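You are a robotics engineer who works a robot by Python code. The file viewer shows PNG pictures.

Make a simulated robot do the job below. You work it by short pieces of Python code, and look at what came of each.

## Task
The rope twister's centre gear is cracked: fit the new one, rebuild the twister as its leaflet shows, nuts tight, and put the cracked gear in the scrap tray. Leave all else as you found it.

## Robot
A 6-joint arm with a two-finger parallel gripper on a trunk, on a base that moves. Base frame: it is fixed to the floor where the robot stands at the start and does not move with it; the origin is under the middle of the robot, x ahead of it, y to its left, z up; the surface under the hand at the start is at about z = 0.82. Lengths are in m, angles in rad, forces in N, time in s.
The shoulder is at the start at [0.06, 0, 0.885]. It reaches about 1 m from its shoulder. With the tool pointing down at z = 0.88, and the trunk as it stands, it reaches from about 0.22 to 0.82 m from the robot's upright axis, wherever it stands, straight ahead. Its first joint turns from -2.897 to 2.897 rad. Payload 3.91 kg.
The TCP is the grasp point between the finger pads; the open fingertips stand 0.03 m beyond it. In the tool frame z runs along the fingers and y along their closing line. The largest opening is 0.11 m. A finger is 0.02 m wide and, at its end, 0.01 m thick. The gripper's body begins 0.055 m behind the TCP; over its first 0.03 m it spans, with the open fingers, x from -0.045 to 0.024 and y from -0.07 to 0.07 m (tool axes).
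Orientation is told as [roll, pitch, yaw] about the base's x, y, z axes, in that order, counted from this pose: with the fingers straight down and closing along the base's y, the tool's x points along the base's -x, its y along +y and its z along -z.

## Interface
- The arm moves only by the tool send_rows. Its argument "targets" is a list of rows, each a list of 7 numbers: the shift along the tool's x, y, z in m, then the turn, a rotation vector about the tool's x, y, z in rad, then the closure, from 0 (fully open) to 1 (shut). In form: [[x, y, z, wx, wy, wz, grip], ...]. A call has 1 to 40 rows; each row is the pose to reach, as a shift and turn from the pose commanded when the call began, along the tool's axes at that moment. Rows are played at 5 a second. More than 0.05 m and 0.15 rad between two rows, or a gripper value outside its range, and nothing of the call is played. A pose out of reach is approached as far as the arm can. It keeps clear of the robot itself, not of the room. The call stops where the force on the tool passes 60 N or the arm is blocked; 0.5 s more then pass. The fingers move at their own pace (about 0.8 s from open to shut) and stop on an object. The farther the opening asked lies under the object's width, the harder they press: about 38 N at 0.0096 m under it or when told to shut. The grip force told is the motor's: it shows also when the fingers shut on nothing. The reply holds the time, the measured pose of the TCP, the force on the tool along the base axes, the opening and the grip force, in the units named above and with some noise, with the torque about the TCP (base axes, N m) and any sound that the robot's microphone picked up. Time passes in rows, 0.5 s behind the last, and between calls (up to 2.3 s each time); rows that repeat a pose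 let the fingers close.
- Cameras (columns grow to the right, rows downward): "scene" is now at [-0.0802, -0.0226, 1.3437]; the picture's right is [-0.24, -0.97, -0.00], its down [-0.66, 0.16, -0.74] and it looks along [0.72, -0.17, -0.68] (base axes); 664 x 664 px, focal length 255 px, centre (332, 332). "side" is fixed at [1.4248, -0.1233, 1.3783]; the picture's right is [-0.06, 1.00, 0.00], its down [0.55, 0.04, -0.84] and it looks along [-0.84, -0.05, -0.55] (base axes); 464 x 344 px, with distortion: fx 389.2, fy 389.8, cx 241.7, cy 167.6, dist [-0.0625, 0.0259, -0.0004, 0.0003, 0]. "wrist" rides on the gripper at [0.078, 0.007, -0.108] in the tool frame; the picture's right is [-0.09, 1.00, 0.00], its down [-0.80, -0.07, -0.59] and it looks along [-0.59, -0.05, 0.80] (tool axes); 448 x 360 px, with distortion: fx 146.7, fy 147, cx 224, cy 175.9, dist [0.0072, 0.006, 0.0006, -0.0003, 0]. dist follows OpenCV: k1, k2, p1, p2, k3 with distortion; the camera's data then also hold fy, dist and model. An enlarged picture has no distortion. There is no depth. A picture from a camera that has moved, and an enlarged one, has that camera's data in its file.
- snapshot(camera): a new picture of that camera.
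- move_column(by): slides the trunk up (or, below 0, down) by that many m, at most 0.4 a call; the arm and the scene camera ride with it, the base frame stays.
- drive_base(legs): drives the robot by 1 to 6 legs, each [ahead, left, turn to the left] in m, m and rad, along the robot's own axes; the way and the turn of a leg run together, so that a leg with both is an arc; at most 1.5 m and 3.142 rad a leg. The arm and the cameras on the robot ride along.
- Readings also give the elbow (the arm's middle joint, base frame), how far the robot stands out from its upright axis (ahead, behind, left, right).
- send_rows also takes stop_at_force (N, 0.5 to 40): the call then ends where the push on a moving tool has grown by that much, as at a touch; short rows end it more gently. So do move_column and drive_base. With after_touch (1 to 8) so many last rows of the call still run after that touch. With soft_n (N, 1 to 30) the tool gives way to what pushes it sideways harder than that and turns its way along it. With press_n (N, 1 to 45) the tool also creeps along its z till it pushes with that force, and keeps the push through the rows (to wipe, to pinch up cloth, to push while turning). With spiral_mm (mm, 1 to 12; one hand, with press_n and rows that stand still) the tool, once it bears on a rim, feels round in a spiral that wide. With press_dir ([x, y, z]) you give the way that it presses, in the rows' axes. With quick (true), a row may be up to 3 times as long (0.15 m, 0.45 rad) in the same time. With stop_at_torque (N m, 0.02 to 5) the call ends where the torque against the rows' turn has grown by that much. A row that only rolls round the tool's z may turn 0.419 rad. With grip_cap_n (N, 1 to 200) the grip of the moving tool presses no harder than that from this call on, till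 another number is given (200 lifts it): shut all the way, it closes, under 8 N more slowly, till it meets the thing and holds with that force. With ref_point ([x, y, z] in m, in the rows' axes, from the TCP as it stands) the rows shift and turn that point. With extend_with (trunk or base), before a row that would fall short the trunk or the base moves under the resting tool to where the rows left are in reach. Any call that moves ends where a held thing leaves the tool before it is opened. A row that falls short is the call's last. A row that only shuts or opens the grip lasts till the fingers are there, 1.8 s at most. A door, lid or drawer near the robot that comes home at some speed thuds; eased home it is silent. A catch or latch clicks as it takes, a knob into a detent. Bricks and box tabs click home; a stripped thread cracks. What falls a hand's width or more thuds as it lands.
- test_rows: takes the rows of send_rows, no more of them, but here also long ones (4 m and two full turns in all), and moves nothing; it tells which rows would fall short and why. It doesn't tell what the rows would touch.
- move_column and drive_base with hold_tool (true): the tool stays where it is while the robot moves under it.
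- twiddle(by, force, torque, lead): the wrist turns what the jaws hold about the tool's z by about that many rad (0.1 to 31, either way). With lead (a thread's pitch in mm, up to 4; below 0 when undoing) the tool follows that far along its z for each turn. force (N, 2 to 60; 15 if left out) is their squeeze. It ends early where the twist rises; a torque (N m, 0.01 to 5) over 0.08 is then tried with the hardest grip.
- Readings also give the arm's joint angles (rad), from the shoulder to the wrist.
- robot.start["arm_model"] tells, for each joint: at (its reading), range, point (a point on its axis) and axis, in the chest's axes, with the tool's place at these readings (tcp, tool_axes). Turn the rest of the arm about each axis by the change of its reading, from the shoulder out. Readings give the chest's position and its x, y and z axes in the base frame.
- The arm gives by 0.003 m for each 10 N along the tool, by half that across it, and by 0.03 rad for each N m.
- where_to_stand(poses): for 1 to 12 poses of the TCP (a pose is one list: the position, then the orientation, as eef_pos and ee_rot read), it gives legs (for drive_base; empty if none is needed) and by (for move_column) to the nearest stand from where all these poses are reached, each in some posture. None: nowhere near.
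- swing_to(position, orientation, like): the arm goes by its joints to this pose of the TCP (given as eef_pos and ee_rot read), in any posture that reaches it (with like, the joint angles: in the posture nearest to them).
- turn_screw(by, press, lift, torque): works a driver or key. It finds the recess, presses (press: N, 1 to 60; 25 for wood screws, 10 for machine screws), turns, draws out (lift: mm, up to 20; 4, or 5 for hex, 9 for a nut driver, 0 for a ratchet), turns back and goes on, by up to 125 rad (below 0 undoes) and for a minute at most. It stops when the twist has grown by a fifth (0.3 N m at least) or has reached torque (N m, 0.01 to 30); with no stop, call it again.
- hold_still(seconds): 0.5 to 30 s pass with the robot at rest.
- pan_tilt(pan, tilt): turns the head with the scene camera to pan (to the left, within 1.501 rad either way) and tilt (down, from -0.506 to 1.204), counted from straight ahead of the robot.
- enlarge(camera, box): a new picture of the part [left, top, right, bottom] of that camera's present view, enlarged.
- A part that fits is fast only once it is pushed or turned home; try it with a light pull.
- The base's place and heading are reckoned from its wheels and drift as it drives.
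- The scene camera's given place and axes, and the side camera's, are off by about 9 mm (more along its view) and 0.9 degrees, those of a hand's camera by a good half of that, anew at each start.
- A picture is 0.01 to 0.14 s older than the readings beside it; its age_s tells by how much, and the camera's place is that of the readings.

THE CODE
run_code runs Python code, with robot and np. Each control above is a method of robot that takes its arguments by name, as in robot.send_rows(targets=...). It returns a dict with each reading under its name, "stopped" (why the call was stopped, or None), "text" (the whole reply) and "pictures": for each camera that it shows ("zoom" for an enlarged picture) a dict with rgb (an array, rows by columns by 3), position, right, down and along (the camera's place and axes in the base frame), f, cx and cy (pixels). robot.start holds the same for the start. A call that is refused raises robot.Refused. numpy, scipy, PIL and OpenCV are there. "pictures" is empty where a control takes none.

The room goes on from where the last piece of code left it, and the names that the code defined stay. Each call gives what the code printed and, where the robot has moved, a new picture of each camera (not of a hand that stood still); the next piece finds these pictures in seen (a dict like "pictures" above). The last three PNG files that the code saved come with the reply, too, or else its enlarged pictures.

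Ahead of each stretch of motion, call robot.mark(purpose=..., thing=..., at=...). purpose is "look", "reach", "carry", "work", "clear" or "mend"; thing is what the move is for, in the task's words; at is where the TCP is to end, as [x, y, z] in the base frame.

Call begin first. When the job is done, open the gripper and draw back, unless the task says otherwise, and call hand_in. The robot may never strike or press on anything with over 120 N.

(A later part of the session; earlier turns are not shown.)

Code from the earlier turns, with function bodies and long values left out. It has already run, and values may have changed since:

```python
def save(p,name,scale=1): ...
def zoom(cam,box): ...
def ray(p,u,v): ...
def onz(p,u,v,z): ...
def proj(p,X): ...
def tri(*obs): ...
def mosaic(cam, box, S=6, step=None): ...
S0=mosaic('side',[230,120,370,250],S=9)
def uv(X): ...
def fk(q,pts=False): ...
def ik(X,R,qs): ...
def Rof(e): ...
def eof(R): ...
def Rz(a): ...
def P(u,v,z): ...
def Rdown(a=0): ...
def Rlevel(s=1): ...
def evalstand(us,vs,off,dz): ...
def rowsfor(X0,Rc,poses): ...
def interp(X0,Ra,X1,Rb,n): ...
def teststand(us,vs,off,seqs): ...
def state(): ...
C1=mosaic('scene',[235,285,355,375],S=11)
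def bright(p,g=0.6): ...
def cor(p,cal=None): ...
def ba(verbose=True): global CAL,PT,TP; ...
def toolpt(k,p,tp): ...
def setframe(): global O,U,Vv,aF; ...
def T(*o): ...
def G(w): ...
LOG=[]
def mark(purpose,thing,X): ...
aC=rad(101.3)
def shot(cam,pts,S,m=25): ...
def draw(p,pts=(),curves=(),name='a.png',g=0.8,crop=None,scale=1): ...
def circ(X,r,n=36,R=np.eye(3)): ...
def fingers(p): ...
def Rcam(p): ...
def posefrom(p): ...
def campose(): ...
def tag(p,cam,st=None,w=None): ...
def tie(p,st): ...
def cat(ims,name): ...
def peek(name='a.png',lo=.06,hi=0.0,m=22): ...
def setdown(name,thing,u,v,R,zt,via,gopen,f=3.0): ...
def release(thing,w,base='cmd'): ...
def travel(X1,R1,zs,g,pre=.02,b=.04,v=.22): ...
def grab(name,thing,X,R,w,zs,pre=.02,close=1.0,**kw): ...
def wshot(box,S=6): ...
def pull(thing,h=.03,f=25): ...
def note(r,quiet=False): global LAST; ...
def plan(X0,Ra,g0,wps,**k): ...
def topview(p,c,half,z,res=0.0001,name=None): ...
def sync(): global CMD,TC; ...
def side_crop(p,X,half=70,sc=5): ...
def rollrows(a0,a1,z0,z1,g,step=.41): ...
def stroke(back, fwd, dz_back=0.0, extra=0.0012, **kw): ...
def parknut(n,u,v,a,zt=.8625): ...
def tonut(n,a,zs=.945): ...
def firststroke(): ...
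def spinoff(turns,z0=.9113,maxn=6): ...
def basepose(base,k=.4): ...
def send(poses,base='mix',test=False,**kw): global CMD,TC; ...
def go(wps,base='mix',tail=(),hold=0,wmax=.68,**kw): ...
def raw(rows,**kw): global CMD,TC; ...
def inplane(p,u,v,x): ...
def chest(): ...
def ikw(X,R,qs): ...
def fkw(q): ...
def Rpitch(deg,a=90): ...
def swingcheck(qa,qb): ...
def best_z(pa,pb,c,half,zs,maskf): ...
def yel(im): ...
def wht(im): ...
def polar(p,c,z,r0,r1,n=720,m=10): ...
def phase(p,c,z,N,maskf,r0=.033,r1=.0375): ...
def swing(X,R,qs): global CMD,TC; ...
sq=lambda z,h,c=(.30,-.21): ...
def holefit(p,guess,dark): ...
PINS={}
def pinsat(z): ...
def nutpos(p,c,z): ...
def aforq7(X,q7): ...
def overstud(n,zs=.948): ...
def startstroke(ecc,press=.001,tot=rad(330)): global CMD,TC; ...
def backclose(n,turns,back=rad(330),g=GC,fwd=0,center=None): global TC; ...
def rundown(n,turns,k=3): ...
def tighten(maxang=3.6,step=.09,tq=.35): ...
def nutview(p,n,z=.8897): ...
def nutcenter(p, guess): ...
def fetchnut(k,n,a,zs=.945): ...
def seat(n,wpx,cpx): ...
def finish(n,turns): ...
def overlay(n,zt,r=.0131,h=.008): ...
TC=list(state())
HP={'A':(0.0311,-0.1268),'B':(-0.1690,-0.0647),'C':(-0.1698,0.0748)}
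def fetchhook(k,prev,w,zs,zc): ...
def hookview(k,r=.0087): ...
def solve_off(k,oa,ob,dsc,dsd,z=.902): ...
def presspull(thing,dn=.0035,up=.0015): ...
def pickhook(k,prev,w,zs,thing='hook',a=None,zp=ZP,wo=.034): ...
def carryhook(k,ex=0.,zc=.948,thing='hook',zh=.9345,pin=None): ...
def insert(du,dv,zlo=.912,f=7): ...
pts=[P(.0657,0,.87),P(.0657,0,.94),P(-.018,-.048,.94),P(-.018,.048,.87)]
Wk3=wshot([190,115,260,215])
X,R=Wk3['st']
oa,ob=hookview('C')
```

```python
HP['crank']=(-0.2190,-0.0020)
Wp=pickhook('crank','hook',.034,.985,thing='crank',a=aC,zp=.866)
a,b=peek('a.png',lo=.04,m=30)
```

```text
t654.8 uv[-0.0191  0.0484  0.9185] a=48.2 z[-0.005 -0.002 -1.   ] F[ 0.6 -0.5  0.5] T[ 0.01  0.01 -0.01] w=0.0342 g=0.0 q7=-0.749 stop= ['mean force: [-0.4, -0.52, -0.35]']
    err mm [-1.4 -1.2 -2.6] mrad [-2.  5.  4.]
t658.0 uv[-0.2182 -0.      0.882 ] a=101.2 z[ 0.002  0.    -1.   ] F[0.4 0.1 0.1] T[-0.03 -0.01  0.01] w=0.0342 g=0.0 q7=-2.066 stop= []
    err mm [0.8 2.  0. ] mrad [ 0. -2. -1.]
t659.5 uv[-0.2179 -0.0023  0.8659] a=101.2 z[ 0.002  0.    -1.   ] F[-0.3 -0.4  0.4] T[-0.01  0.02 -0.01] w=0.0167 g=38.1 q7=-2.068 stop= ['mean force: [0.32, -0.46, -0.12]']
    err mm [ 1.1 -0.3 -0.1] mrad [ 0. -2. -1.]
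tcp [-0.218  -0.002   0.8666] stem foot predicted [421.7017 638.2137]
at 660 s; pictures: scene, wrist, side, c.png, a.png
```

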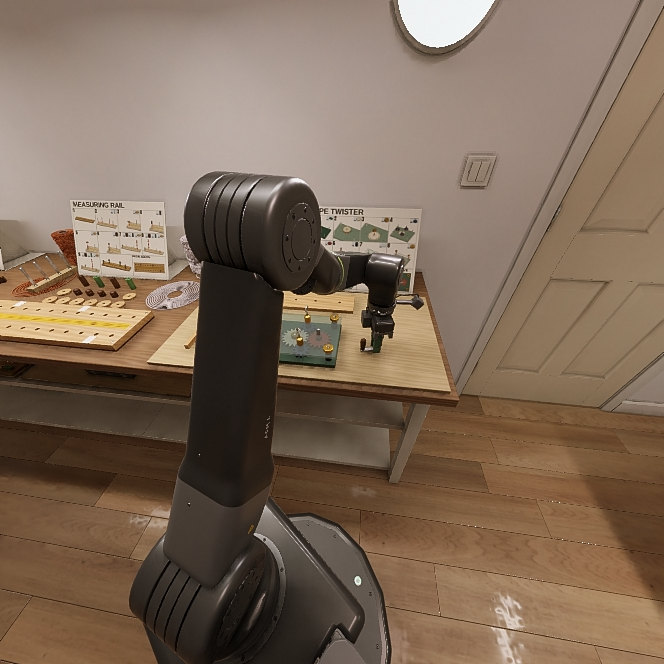

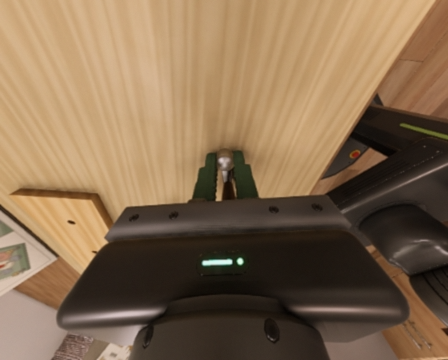

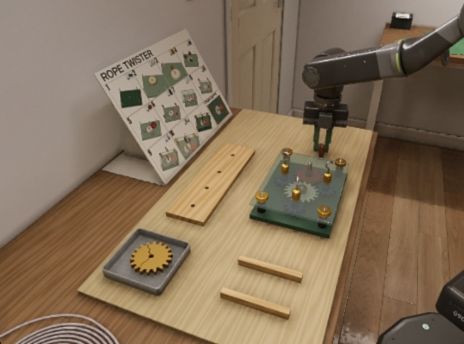

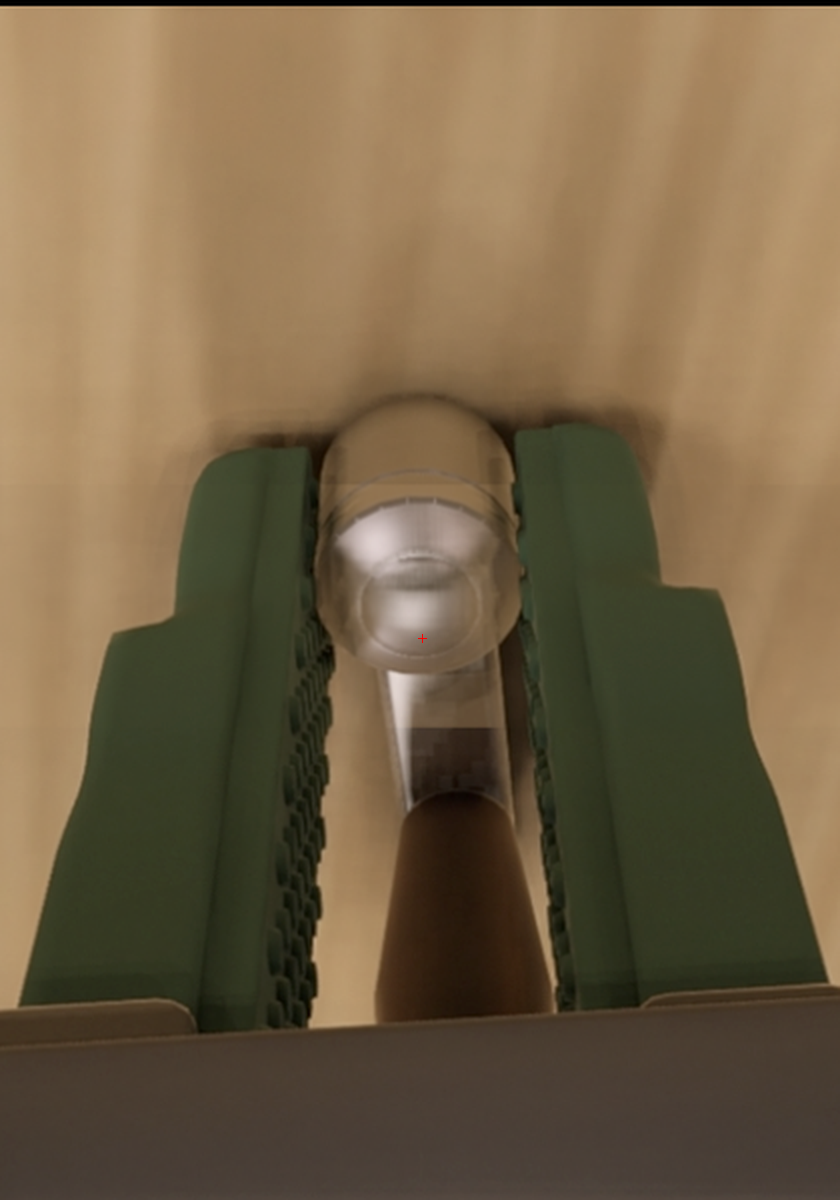

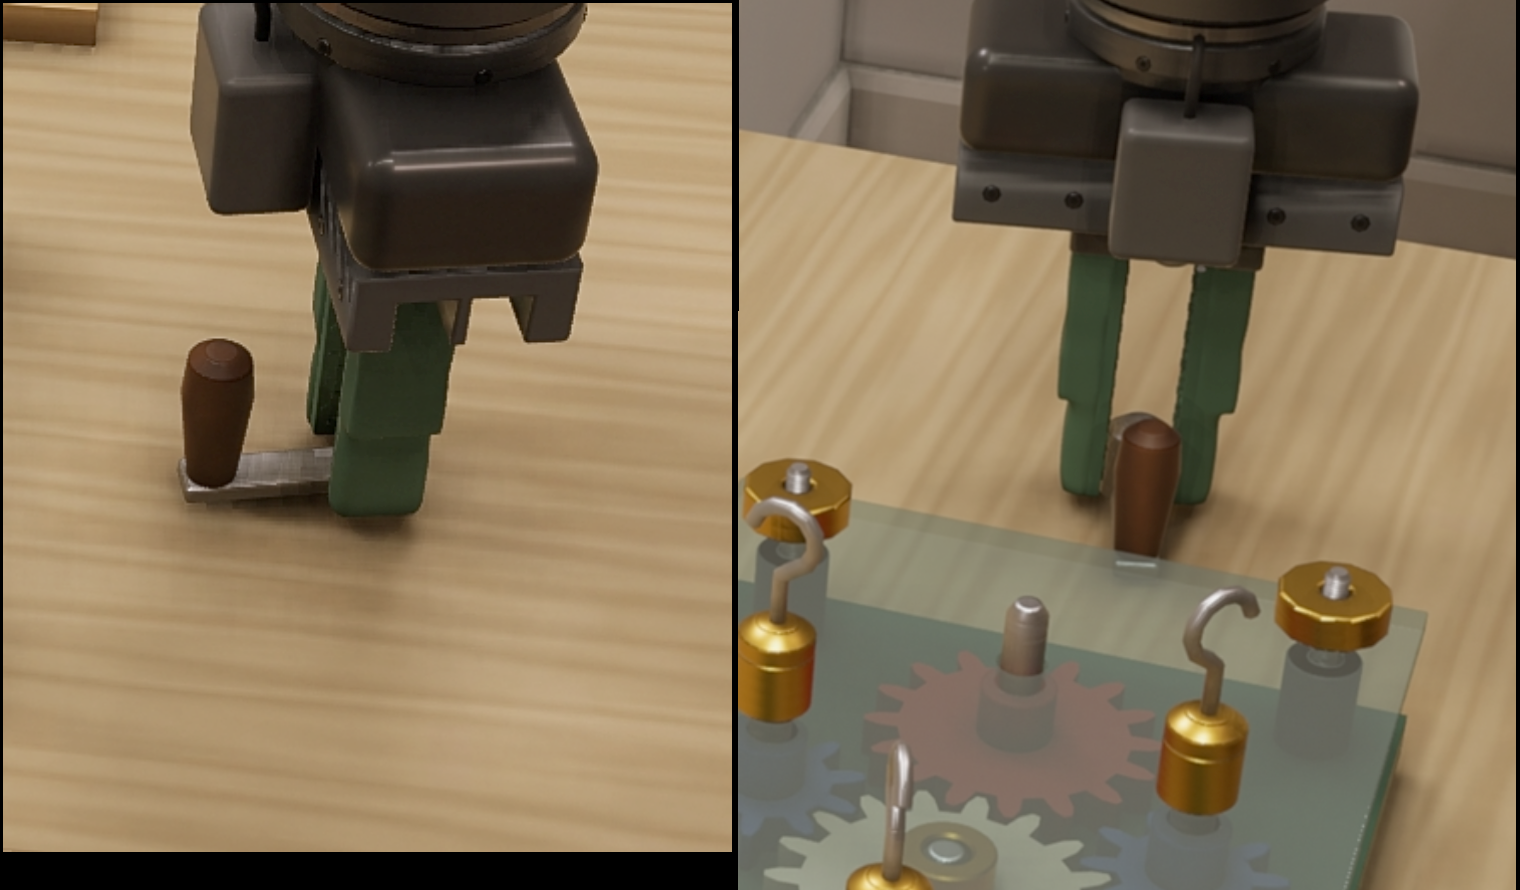

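```python
ZP=.866
carryhook('crank',ex=.003,zc=.946,thing='crank',zh=.9325,pin='R')
oa,ob=hookview('R')
Wk3=wshot([190,115,260,215]); X,R=Wk3['st']; draw(Wk3,[X+R[:,2]*.0323,P(*PINS['R'])],name='c.png',scale=2)
```

```text
t661.9 uv[-0.0553  0.0002  0.9314] a=101.2 z[ 0.002  0.001 -1.   ] F[ 0.6 -0.9 -1.1] T[-0.01  0.02 -0.01] w=0.0167 g=38.6 q7=-1.763 stop= []
    err mm [-0.6 -0.6 -1.1] mrad [ 1. -2. -1.]
[-0.0549  0.      0.9313] [-0.0549  0.      0.9313]
at 662 s; pictures: scene, wrist, side, a.png, b.png, c.png
```

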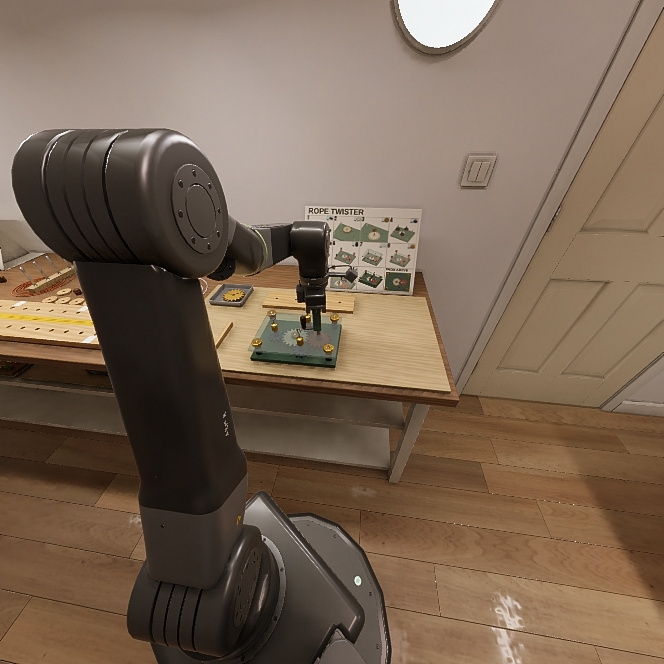

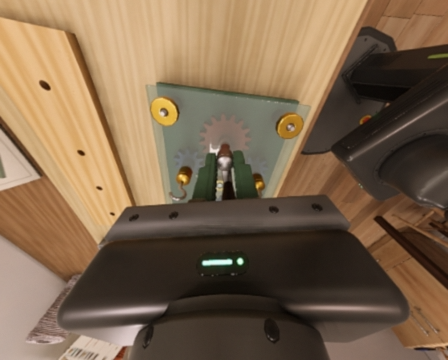

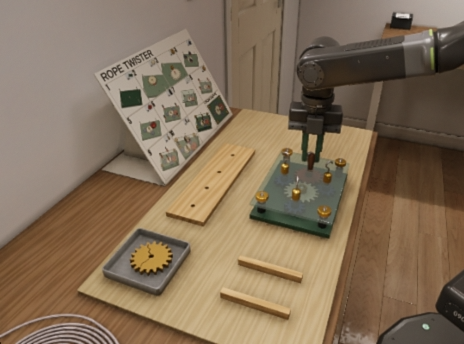

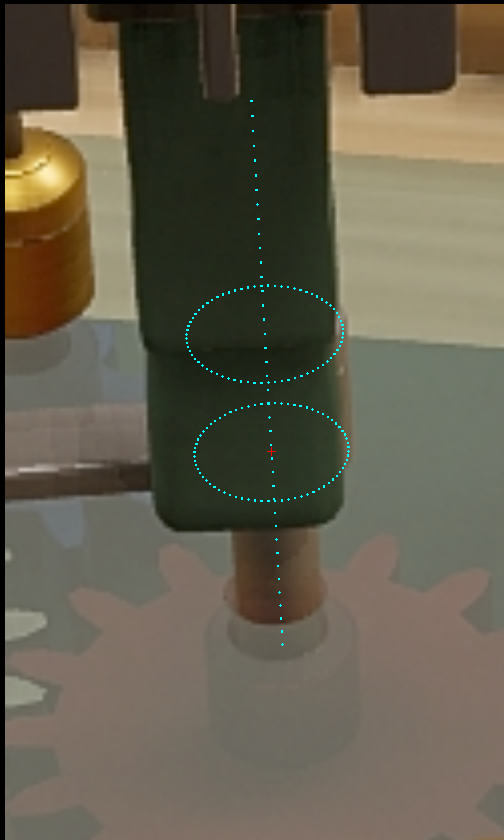

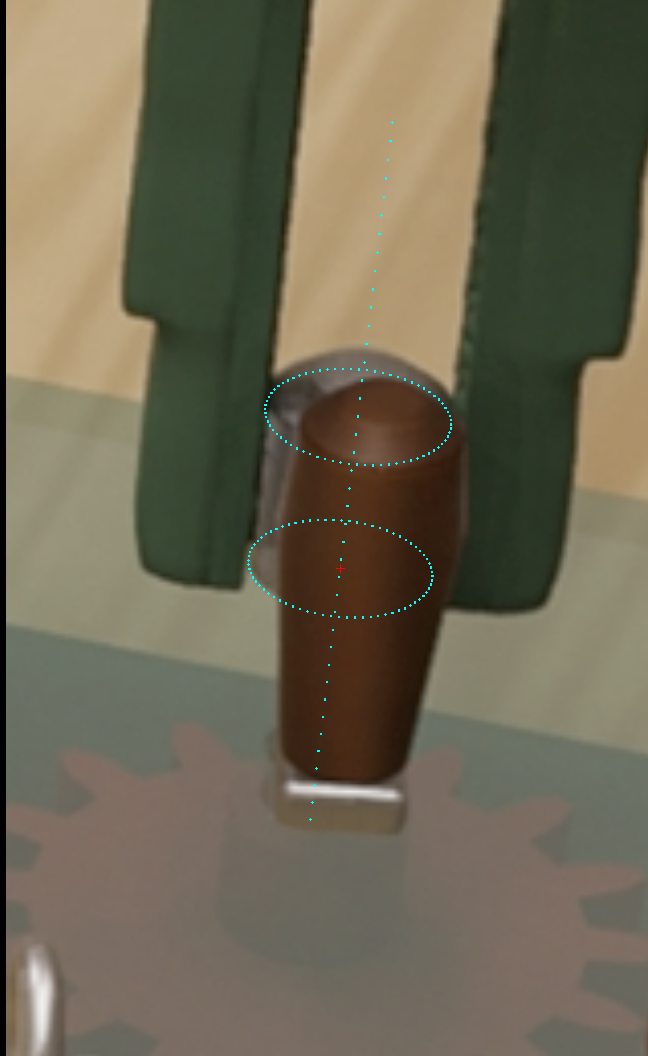

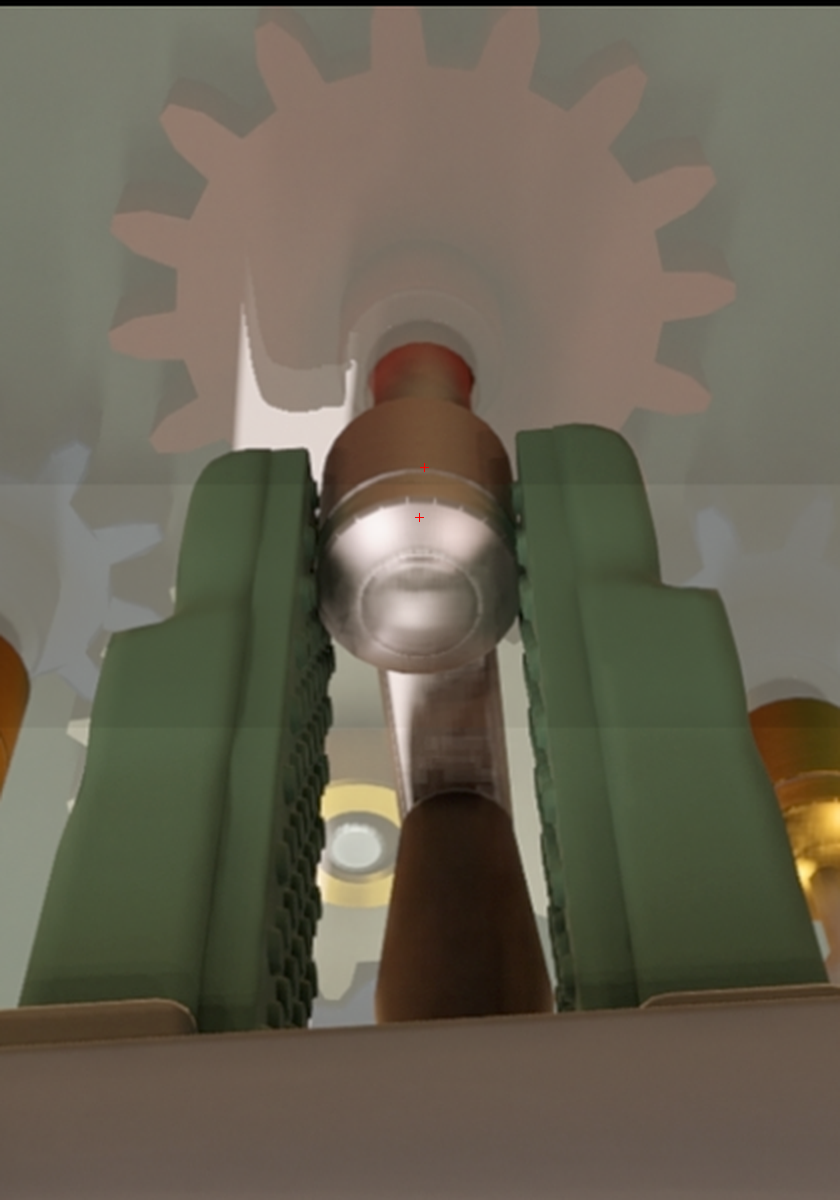

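```python
r=insert(.0005,.0004,zlo=.9095)
if uv(state()[0])[2]<.9165:
    r=presspull('crank',up=.003)
oa,ob=hookview('R')
```

```text
t664.4 uv[-0.054   0.001   0.9146] a=101.2 z[-0.003 -0.001 -1.   ] F[-1.8 -0.   0.5] T[-0.04  0.17 -0.01] w=0.0167 g=38.0 q7=-1.756 stop=stopped in row 9: the force on the tool changed by as much as was asked; the commanded pos ['heard: snap']
    err mm [ 0.3 -0.1  0. ] mrad [-1.  3. -2.]
t665.0 uv[-0.0543  0.001   0.9144] a=101.2 z[ 0.001 -0.002 -1.   ] F[-2.9 -2.2  5.9] T[-0.01  0.02  0.  ] w=0.0167 g=37.8 q7=-1.759 stop= []
t665.9 uv[-0.0552  0.0005  0.9148] a=101.2 z[-0.002  0.002 -1.   ] F[-2.6 -1.5 -5.4] T[-0.08  0.09  0.05] w=0.0167 g=38.2 q7=-1.758 stop= ['mean force: [-2.45, -0.27, -6.03]']
[-0.0537  0.0009  0.9144] [-0.0537  0.0009  0.9144]
at 666 s; pictures: scene, wrist, side, a.png, b.png
```

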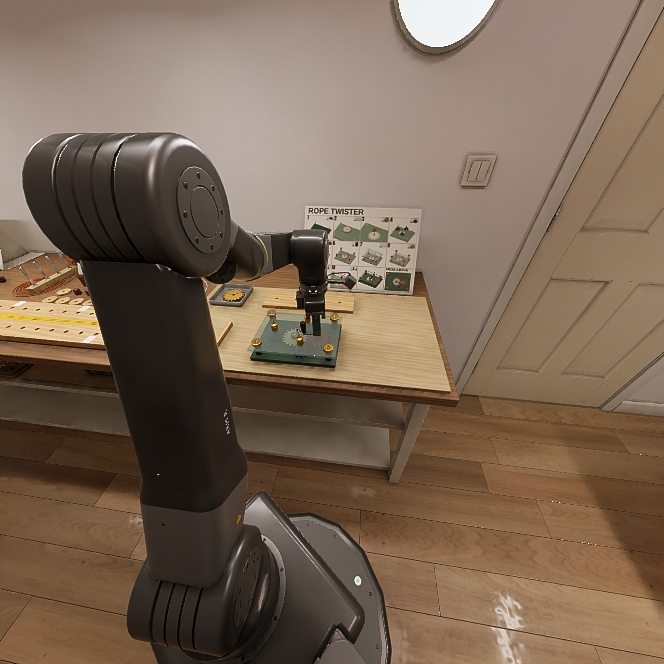

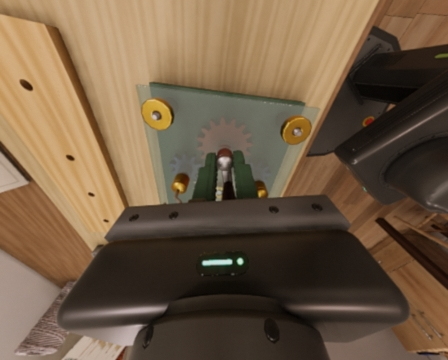

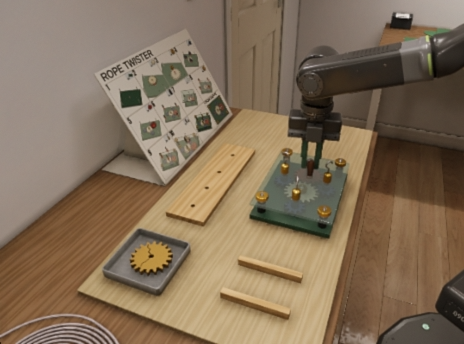

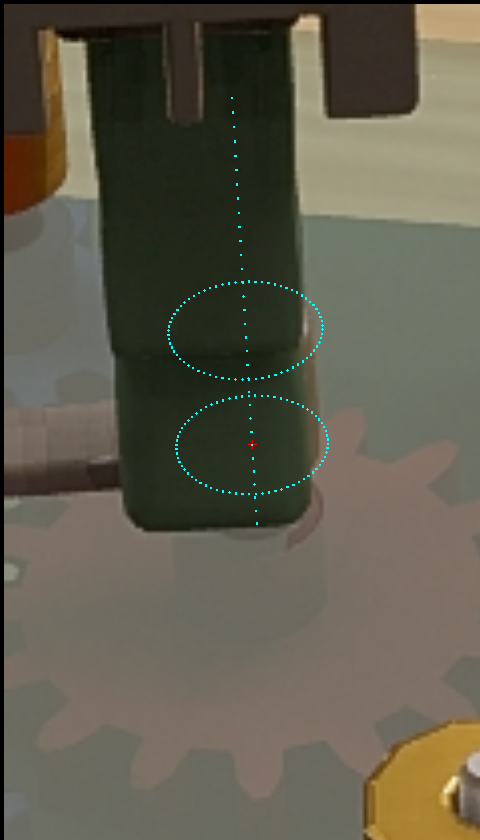

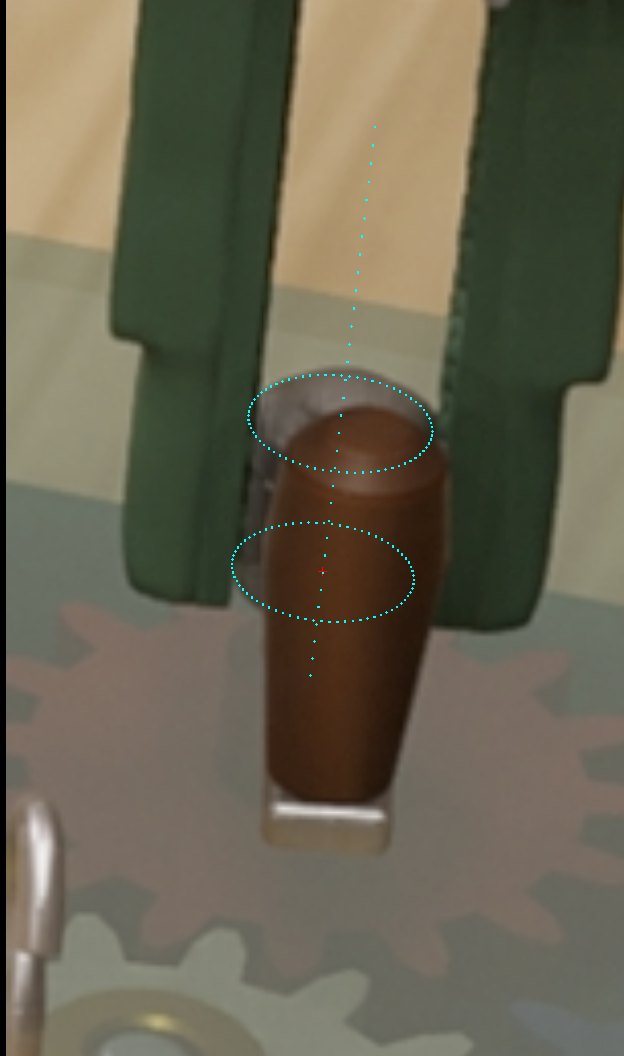

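```python
release('crank',.036)
X0,R0=TC; Xe=P(-.03,.085,1.07)
mark('clear','crank',Xe)
go([(np.array([X0[0],X0[1],1.0]),R0,G(.036),.16,.03),(Xe,R0,G(.08),.2)])
pts=[P(-.13,-.1,.835),P(.13,-.1,.835),P(-.13,.1,.835),P(.13,.1,.835),P(0,-.07,.94)]
Cf=shot('scene',pts,12,4); Sf=shot('side',pts,10,4)
save(Cf['rgb'],'a.png') if False else None
cat([Cf],'a.png'); cat([Sf],'b.png')
for n in ['S0','C1','C0','S1']:
    v=globals().get(n); print(n, type(v), (v['rgb'].shape, v.get('cam')) if isinstance(v,dict) and 'rgb' in v else None)
```

```text
t667.1 uv[-0.0538  0.0006  0.9149] a=101.2 z[ 0.  0. -1.] F[ 0.6 -0.  -0.7] T[ 0.03 -0.01 -0.04] w=0.0358 g=0.0 q7=-1.759 stop= ['mean force: [-0.51, -0.13, -0.78]']
    err mm [ 0.5 -0.5 -2.7] mrad [-0.  0. -2.]
t669.3 uv[-0.0329  0.0852  1.0719] a=103.7 z[ 0.    -0.002 -1.   ] F[ 0.5 -1.2  0.8] T[ 0.01 -0.03  0.02] w=0.0801 g=0.0 q7=-1.754 stop= []
    err mm [-2.9  0.2  1.9] mrad [ -2.  -1. -63.]
S0 <class 'dict'> ((1170, 1260, 3), 'side')
C1 <class 'dict'> ((990, 1320, 3), 'scene')
C0 <class 'dict'> ((1080, 960, 3), None)
S1 <class 'dict'> ((960, 1280, 3), 'side')
at 669 s; pictures: scene, wrist, side, a.png, b.png
```

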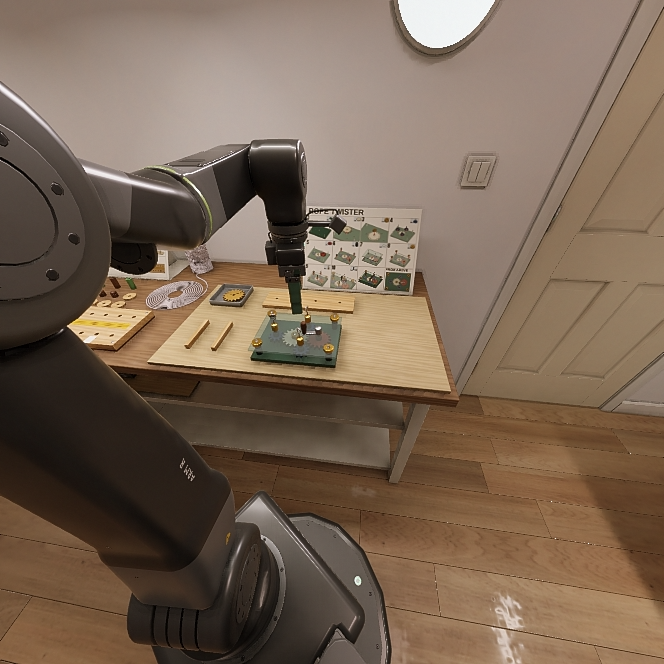

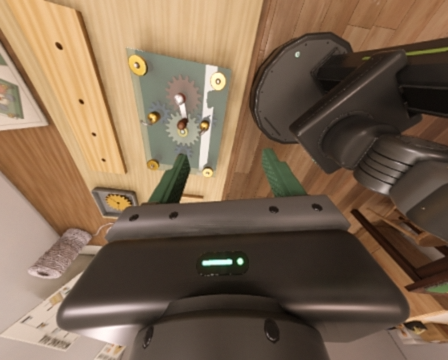

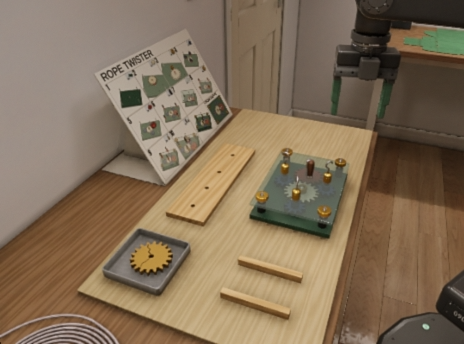

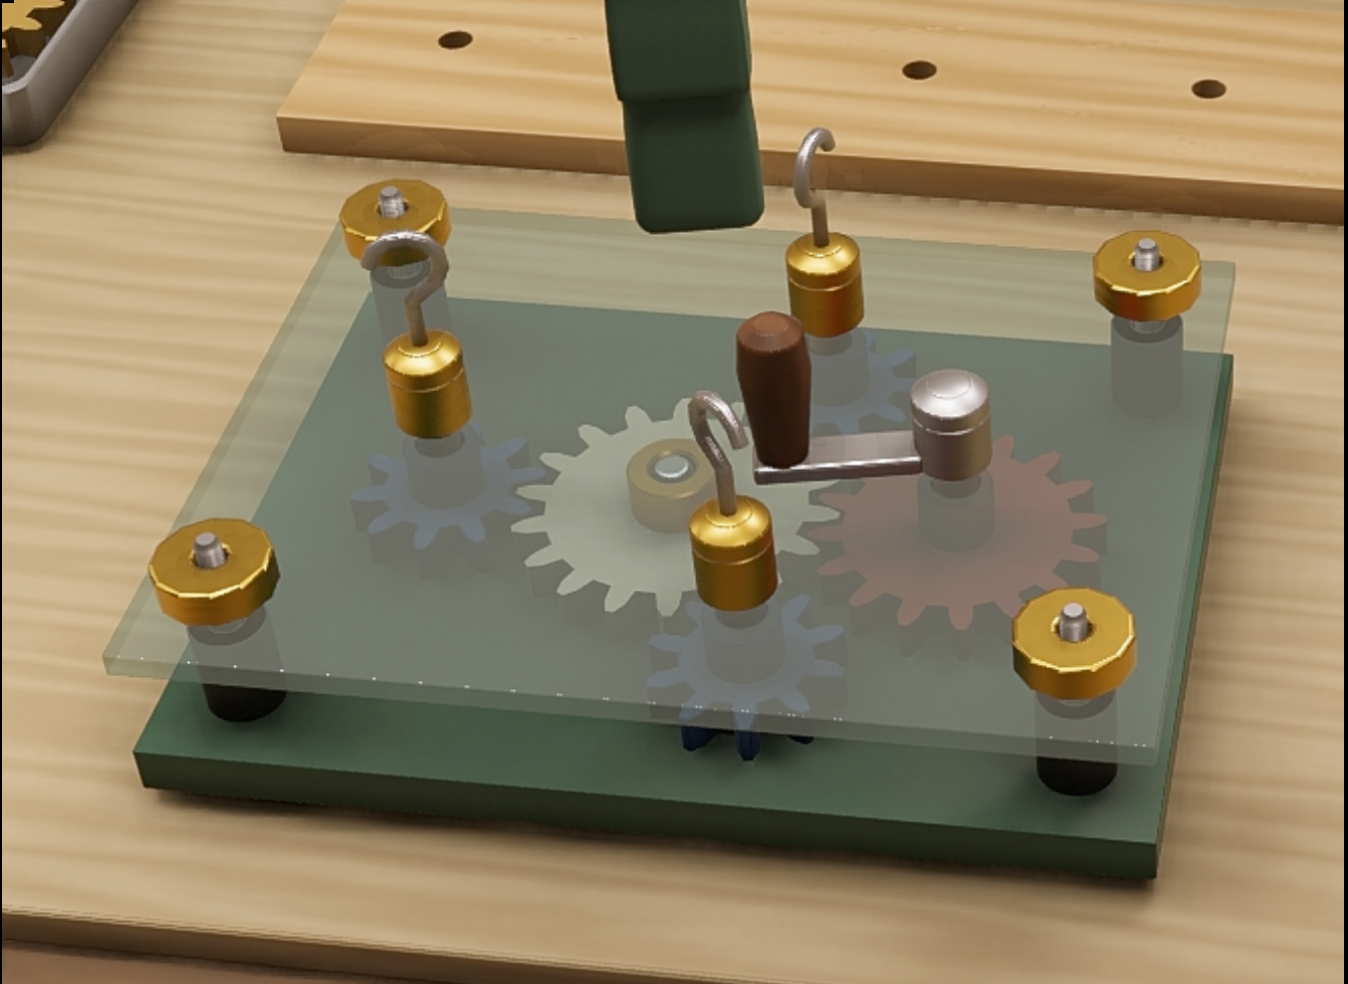

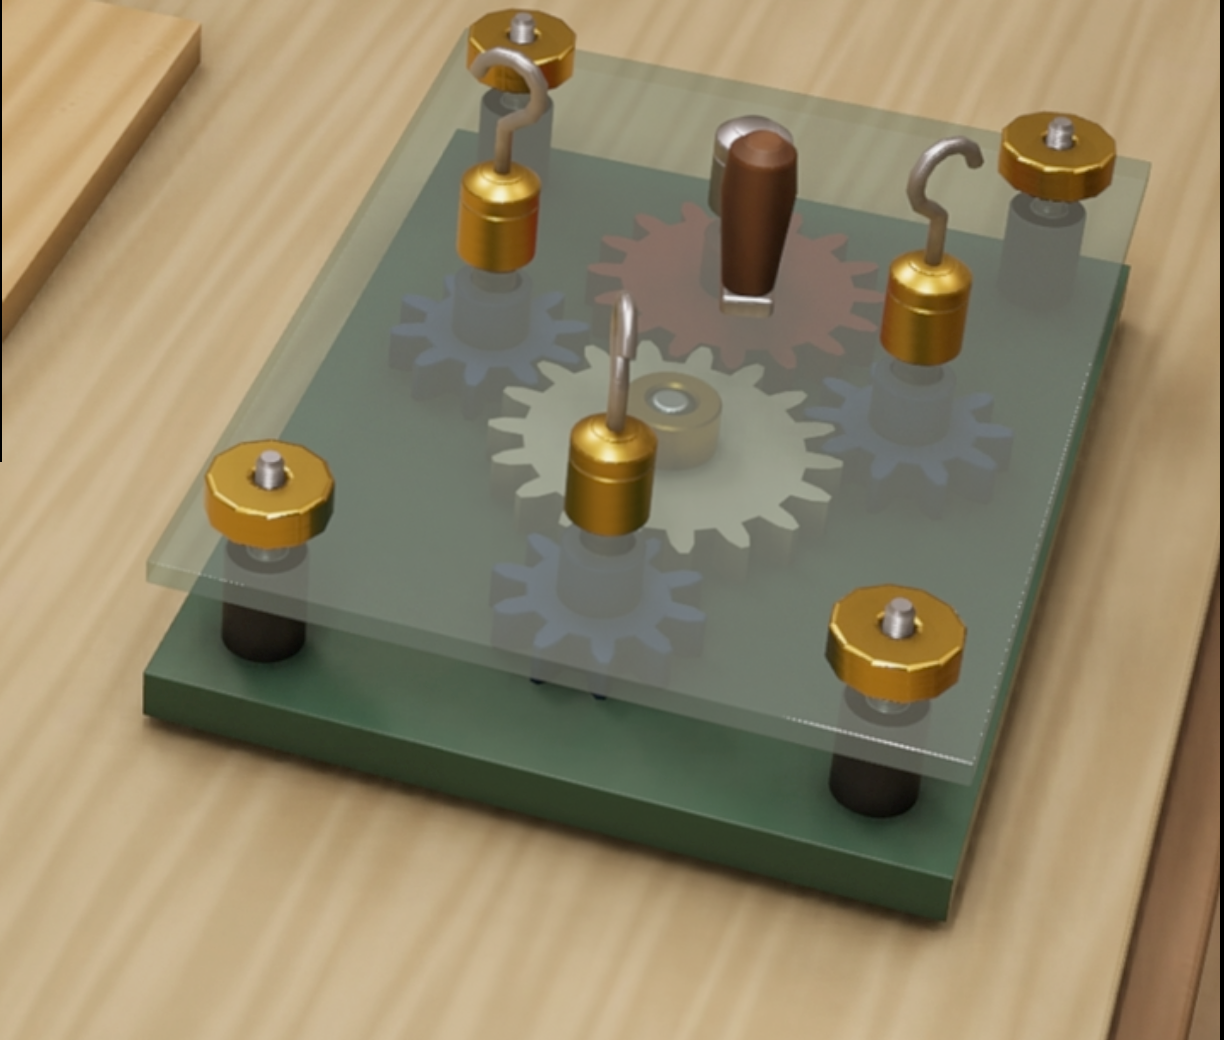

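```python
import cv2
def Km(p): return np.array([[p['f'],0,p['cx']],[0,p['f'],p['cy']],[0,0,1.]])
def Rm(p): return np.array([p['right'],p['down'],p['along']])
def warp(src,dst):
    H=Km(dst)@Rm(dst)@Rm(src).T@np.linalg.inv(Km(src))
    return cv2.warpPerspective(src['rgb'],H,dst['rgb'].shape[1::-1],flags=cv2.INTER_CUBIC)
from PIL import Image
w0=warp(S0,Sf); Image.fromarray(w0).save('a.png')
Image.fromarray((.5*w0+.5*Sf['rgb']).astype(np.uint8)).save('b.png')
w1=warp(C1,Cf); Image.fromarray(w1).save('c.png')
```

```text
at 669 s; pictures: a.png, b.png, c.png
```

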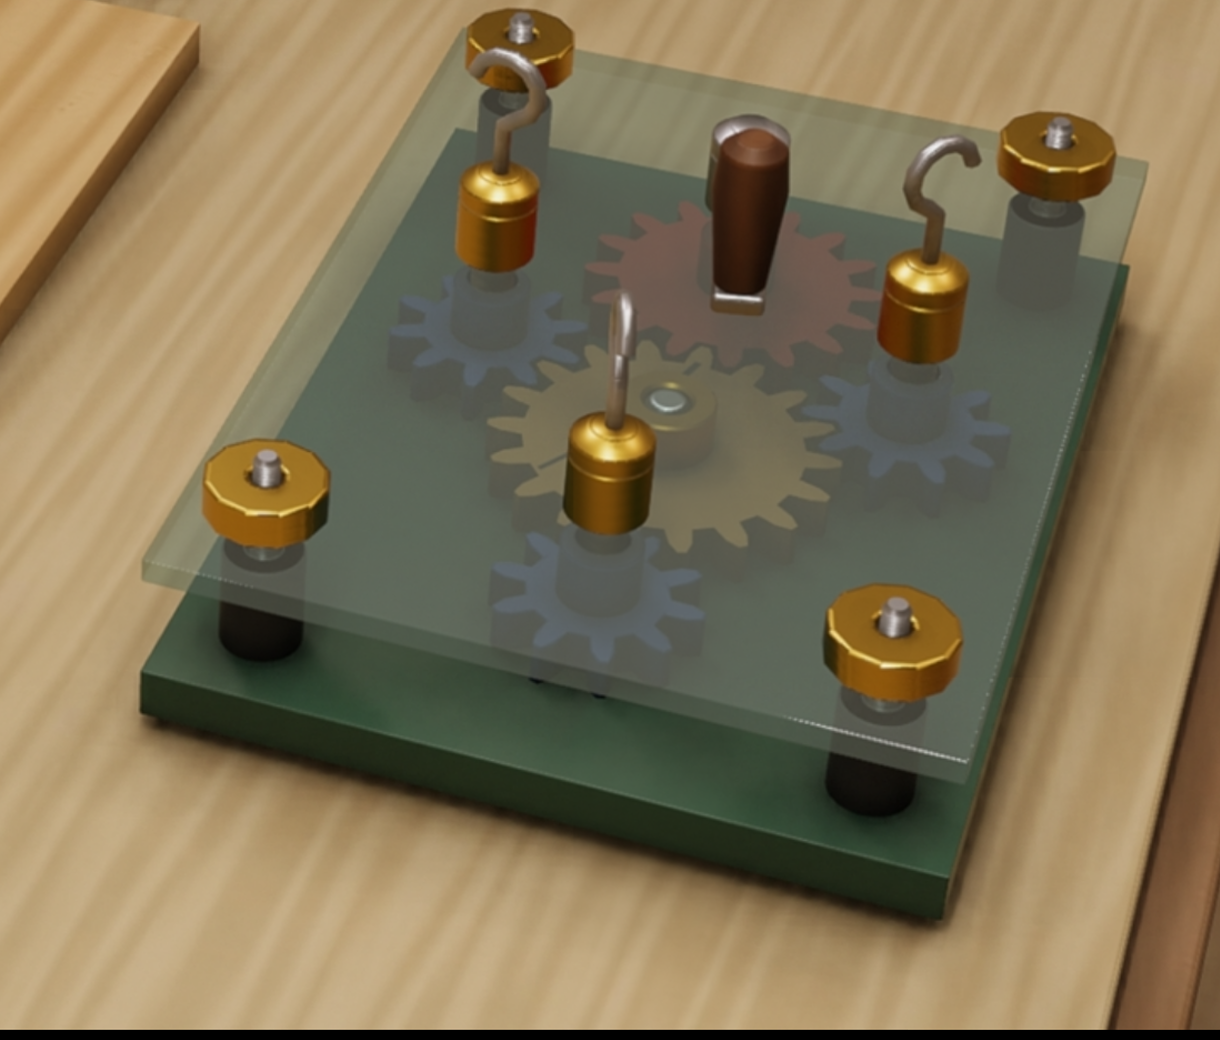

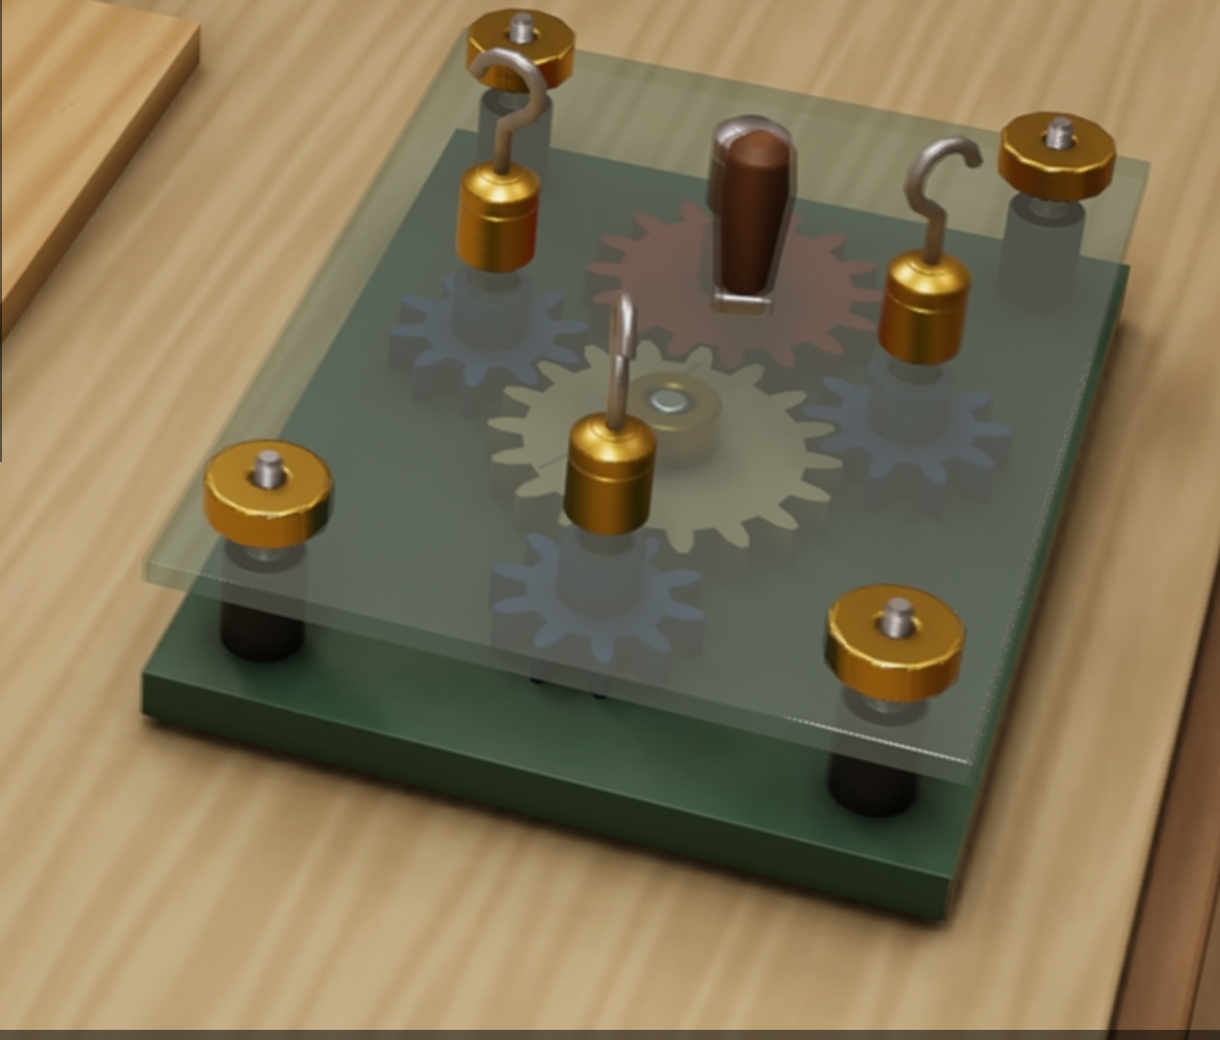

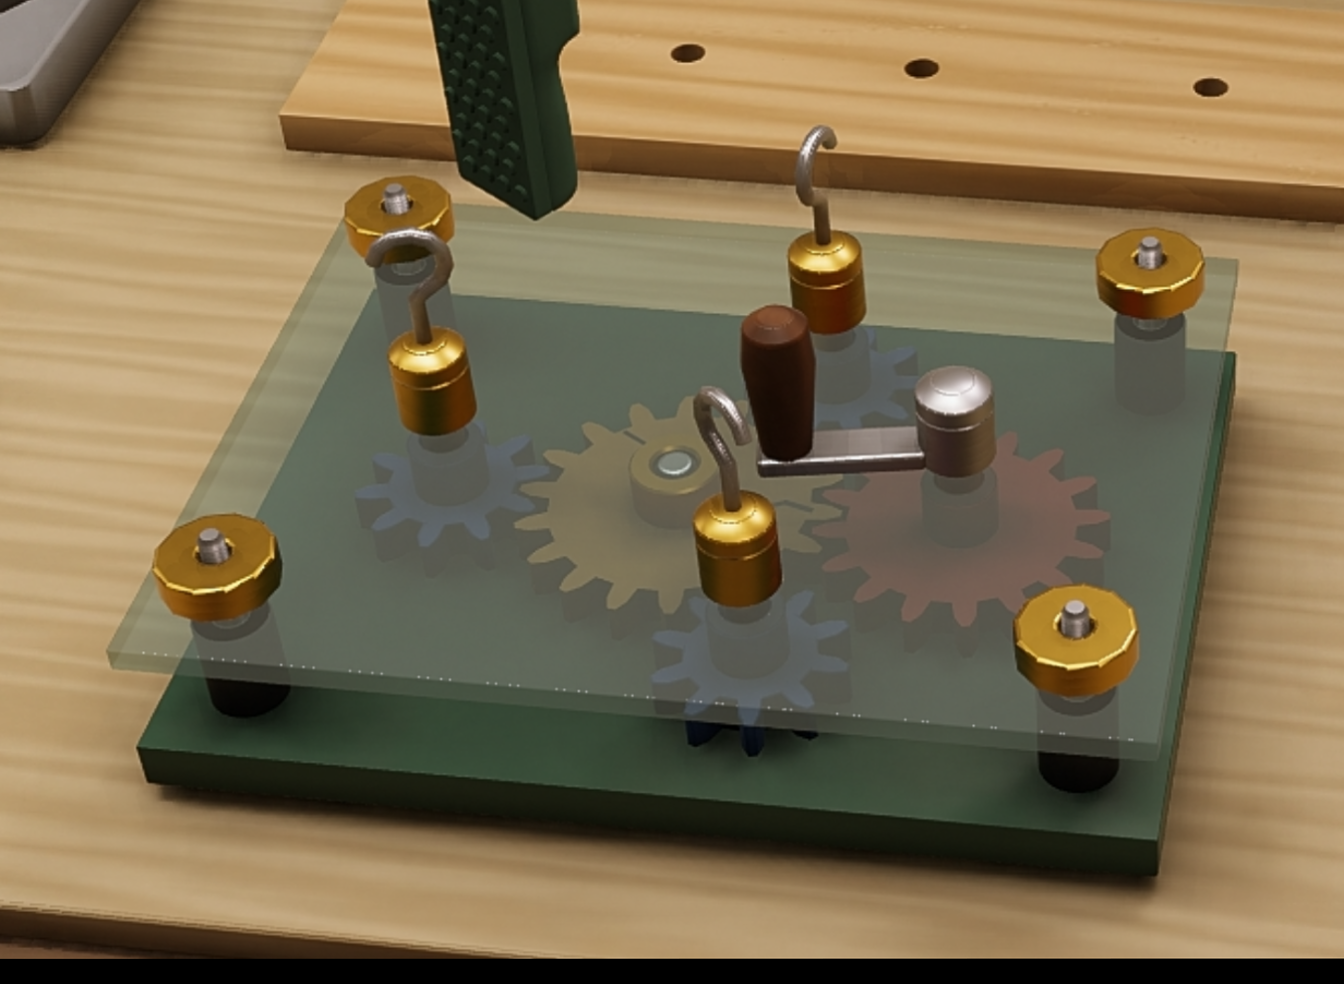

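```python
L=mosaic('scene',[300,200,428,300],S=12); Image.fromarray(L['rgb']).save('a.png')
Tr=mosaic('side',[95,220,200,300],S=8); Image.fromarray(Tr['rgb']).save('b.png')
now=robot.snapshot(camera='side')['pictures']['side']['rgb']; st=robot.start['pictures']['side']['rgb']
Image.fromarray(cv2.resize(np.hstack([st,now]),None,fx=1.8,fy=1.8,interpolation=cv2.INTER_CUBIC)).save('c.png')
print([ (l['time_s'],[x for x in l['text'].split('\n') if x.startswith('heard')]) for l in LOG if 'heard' in l['text']])
```

```text
[(15.1, ['heard: pop']), (25.8, ['heard: pop']), (38.9, ['heard: pop']), (50.2, ['heard: pop']), (623.7, ['heard: snap']), (638.0, ['heard: snap']), (651.7, ['heard: snap']), (664.4, ['heard: snap'])]
at 669 s; pictures: a.png, b.png, c.png
```

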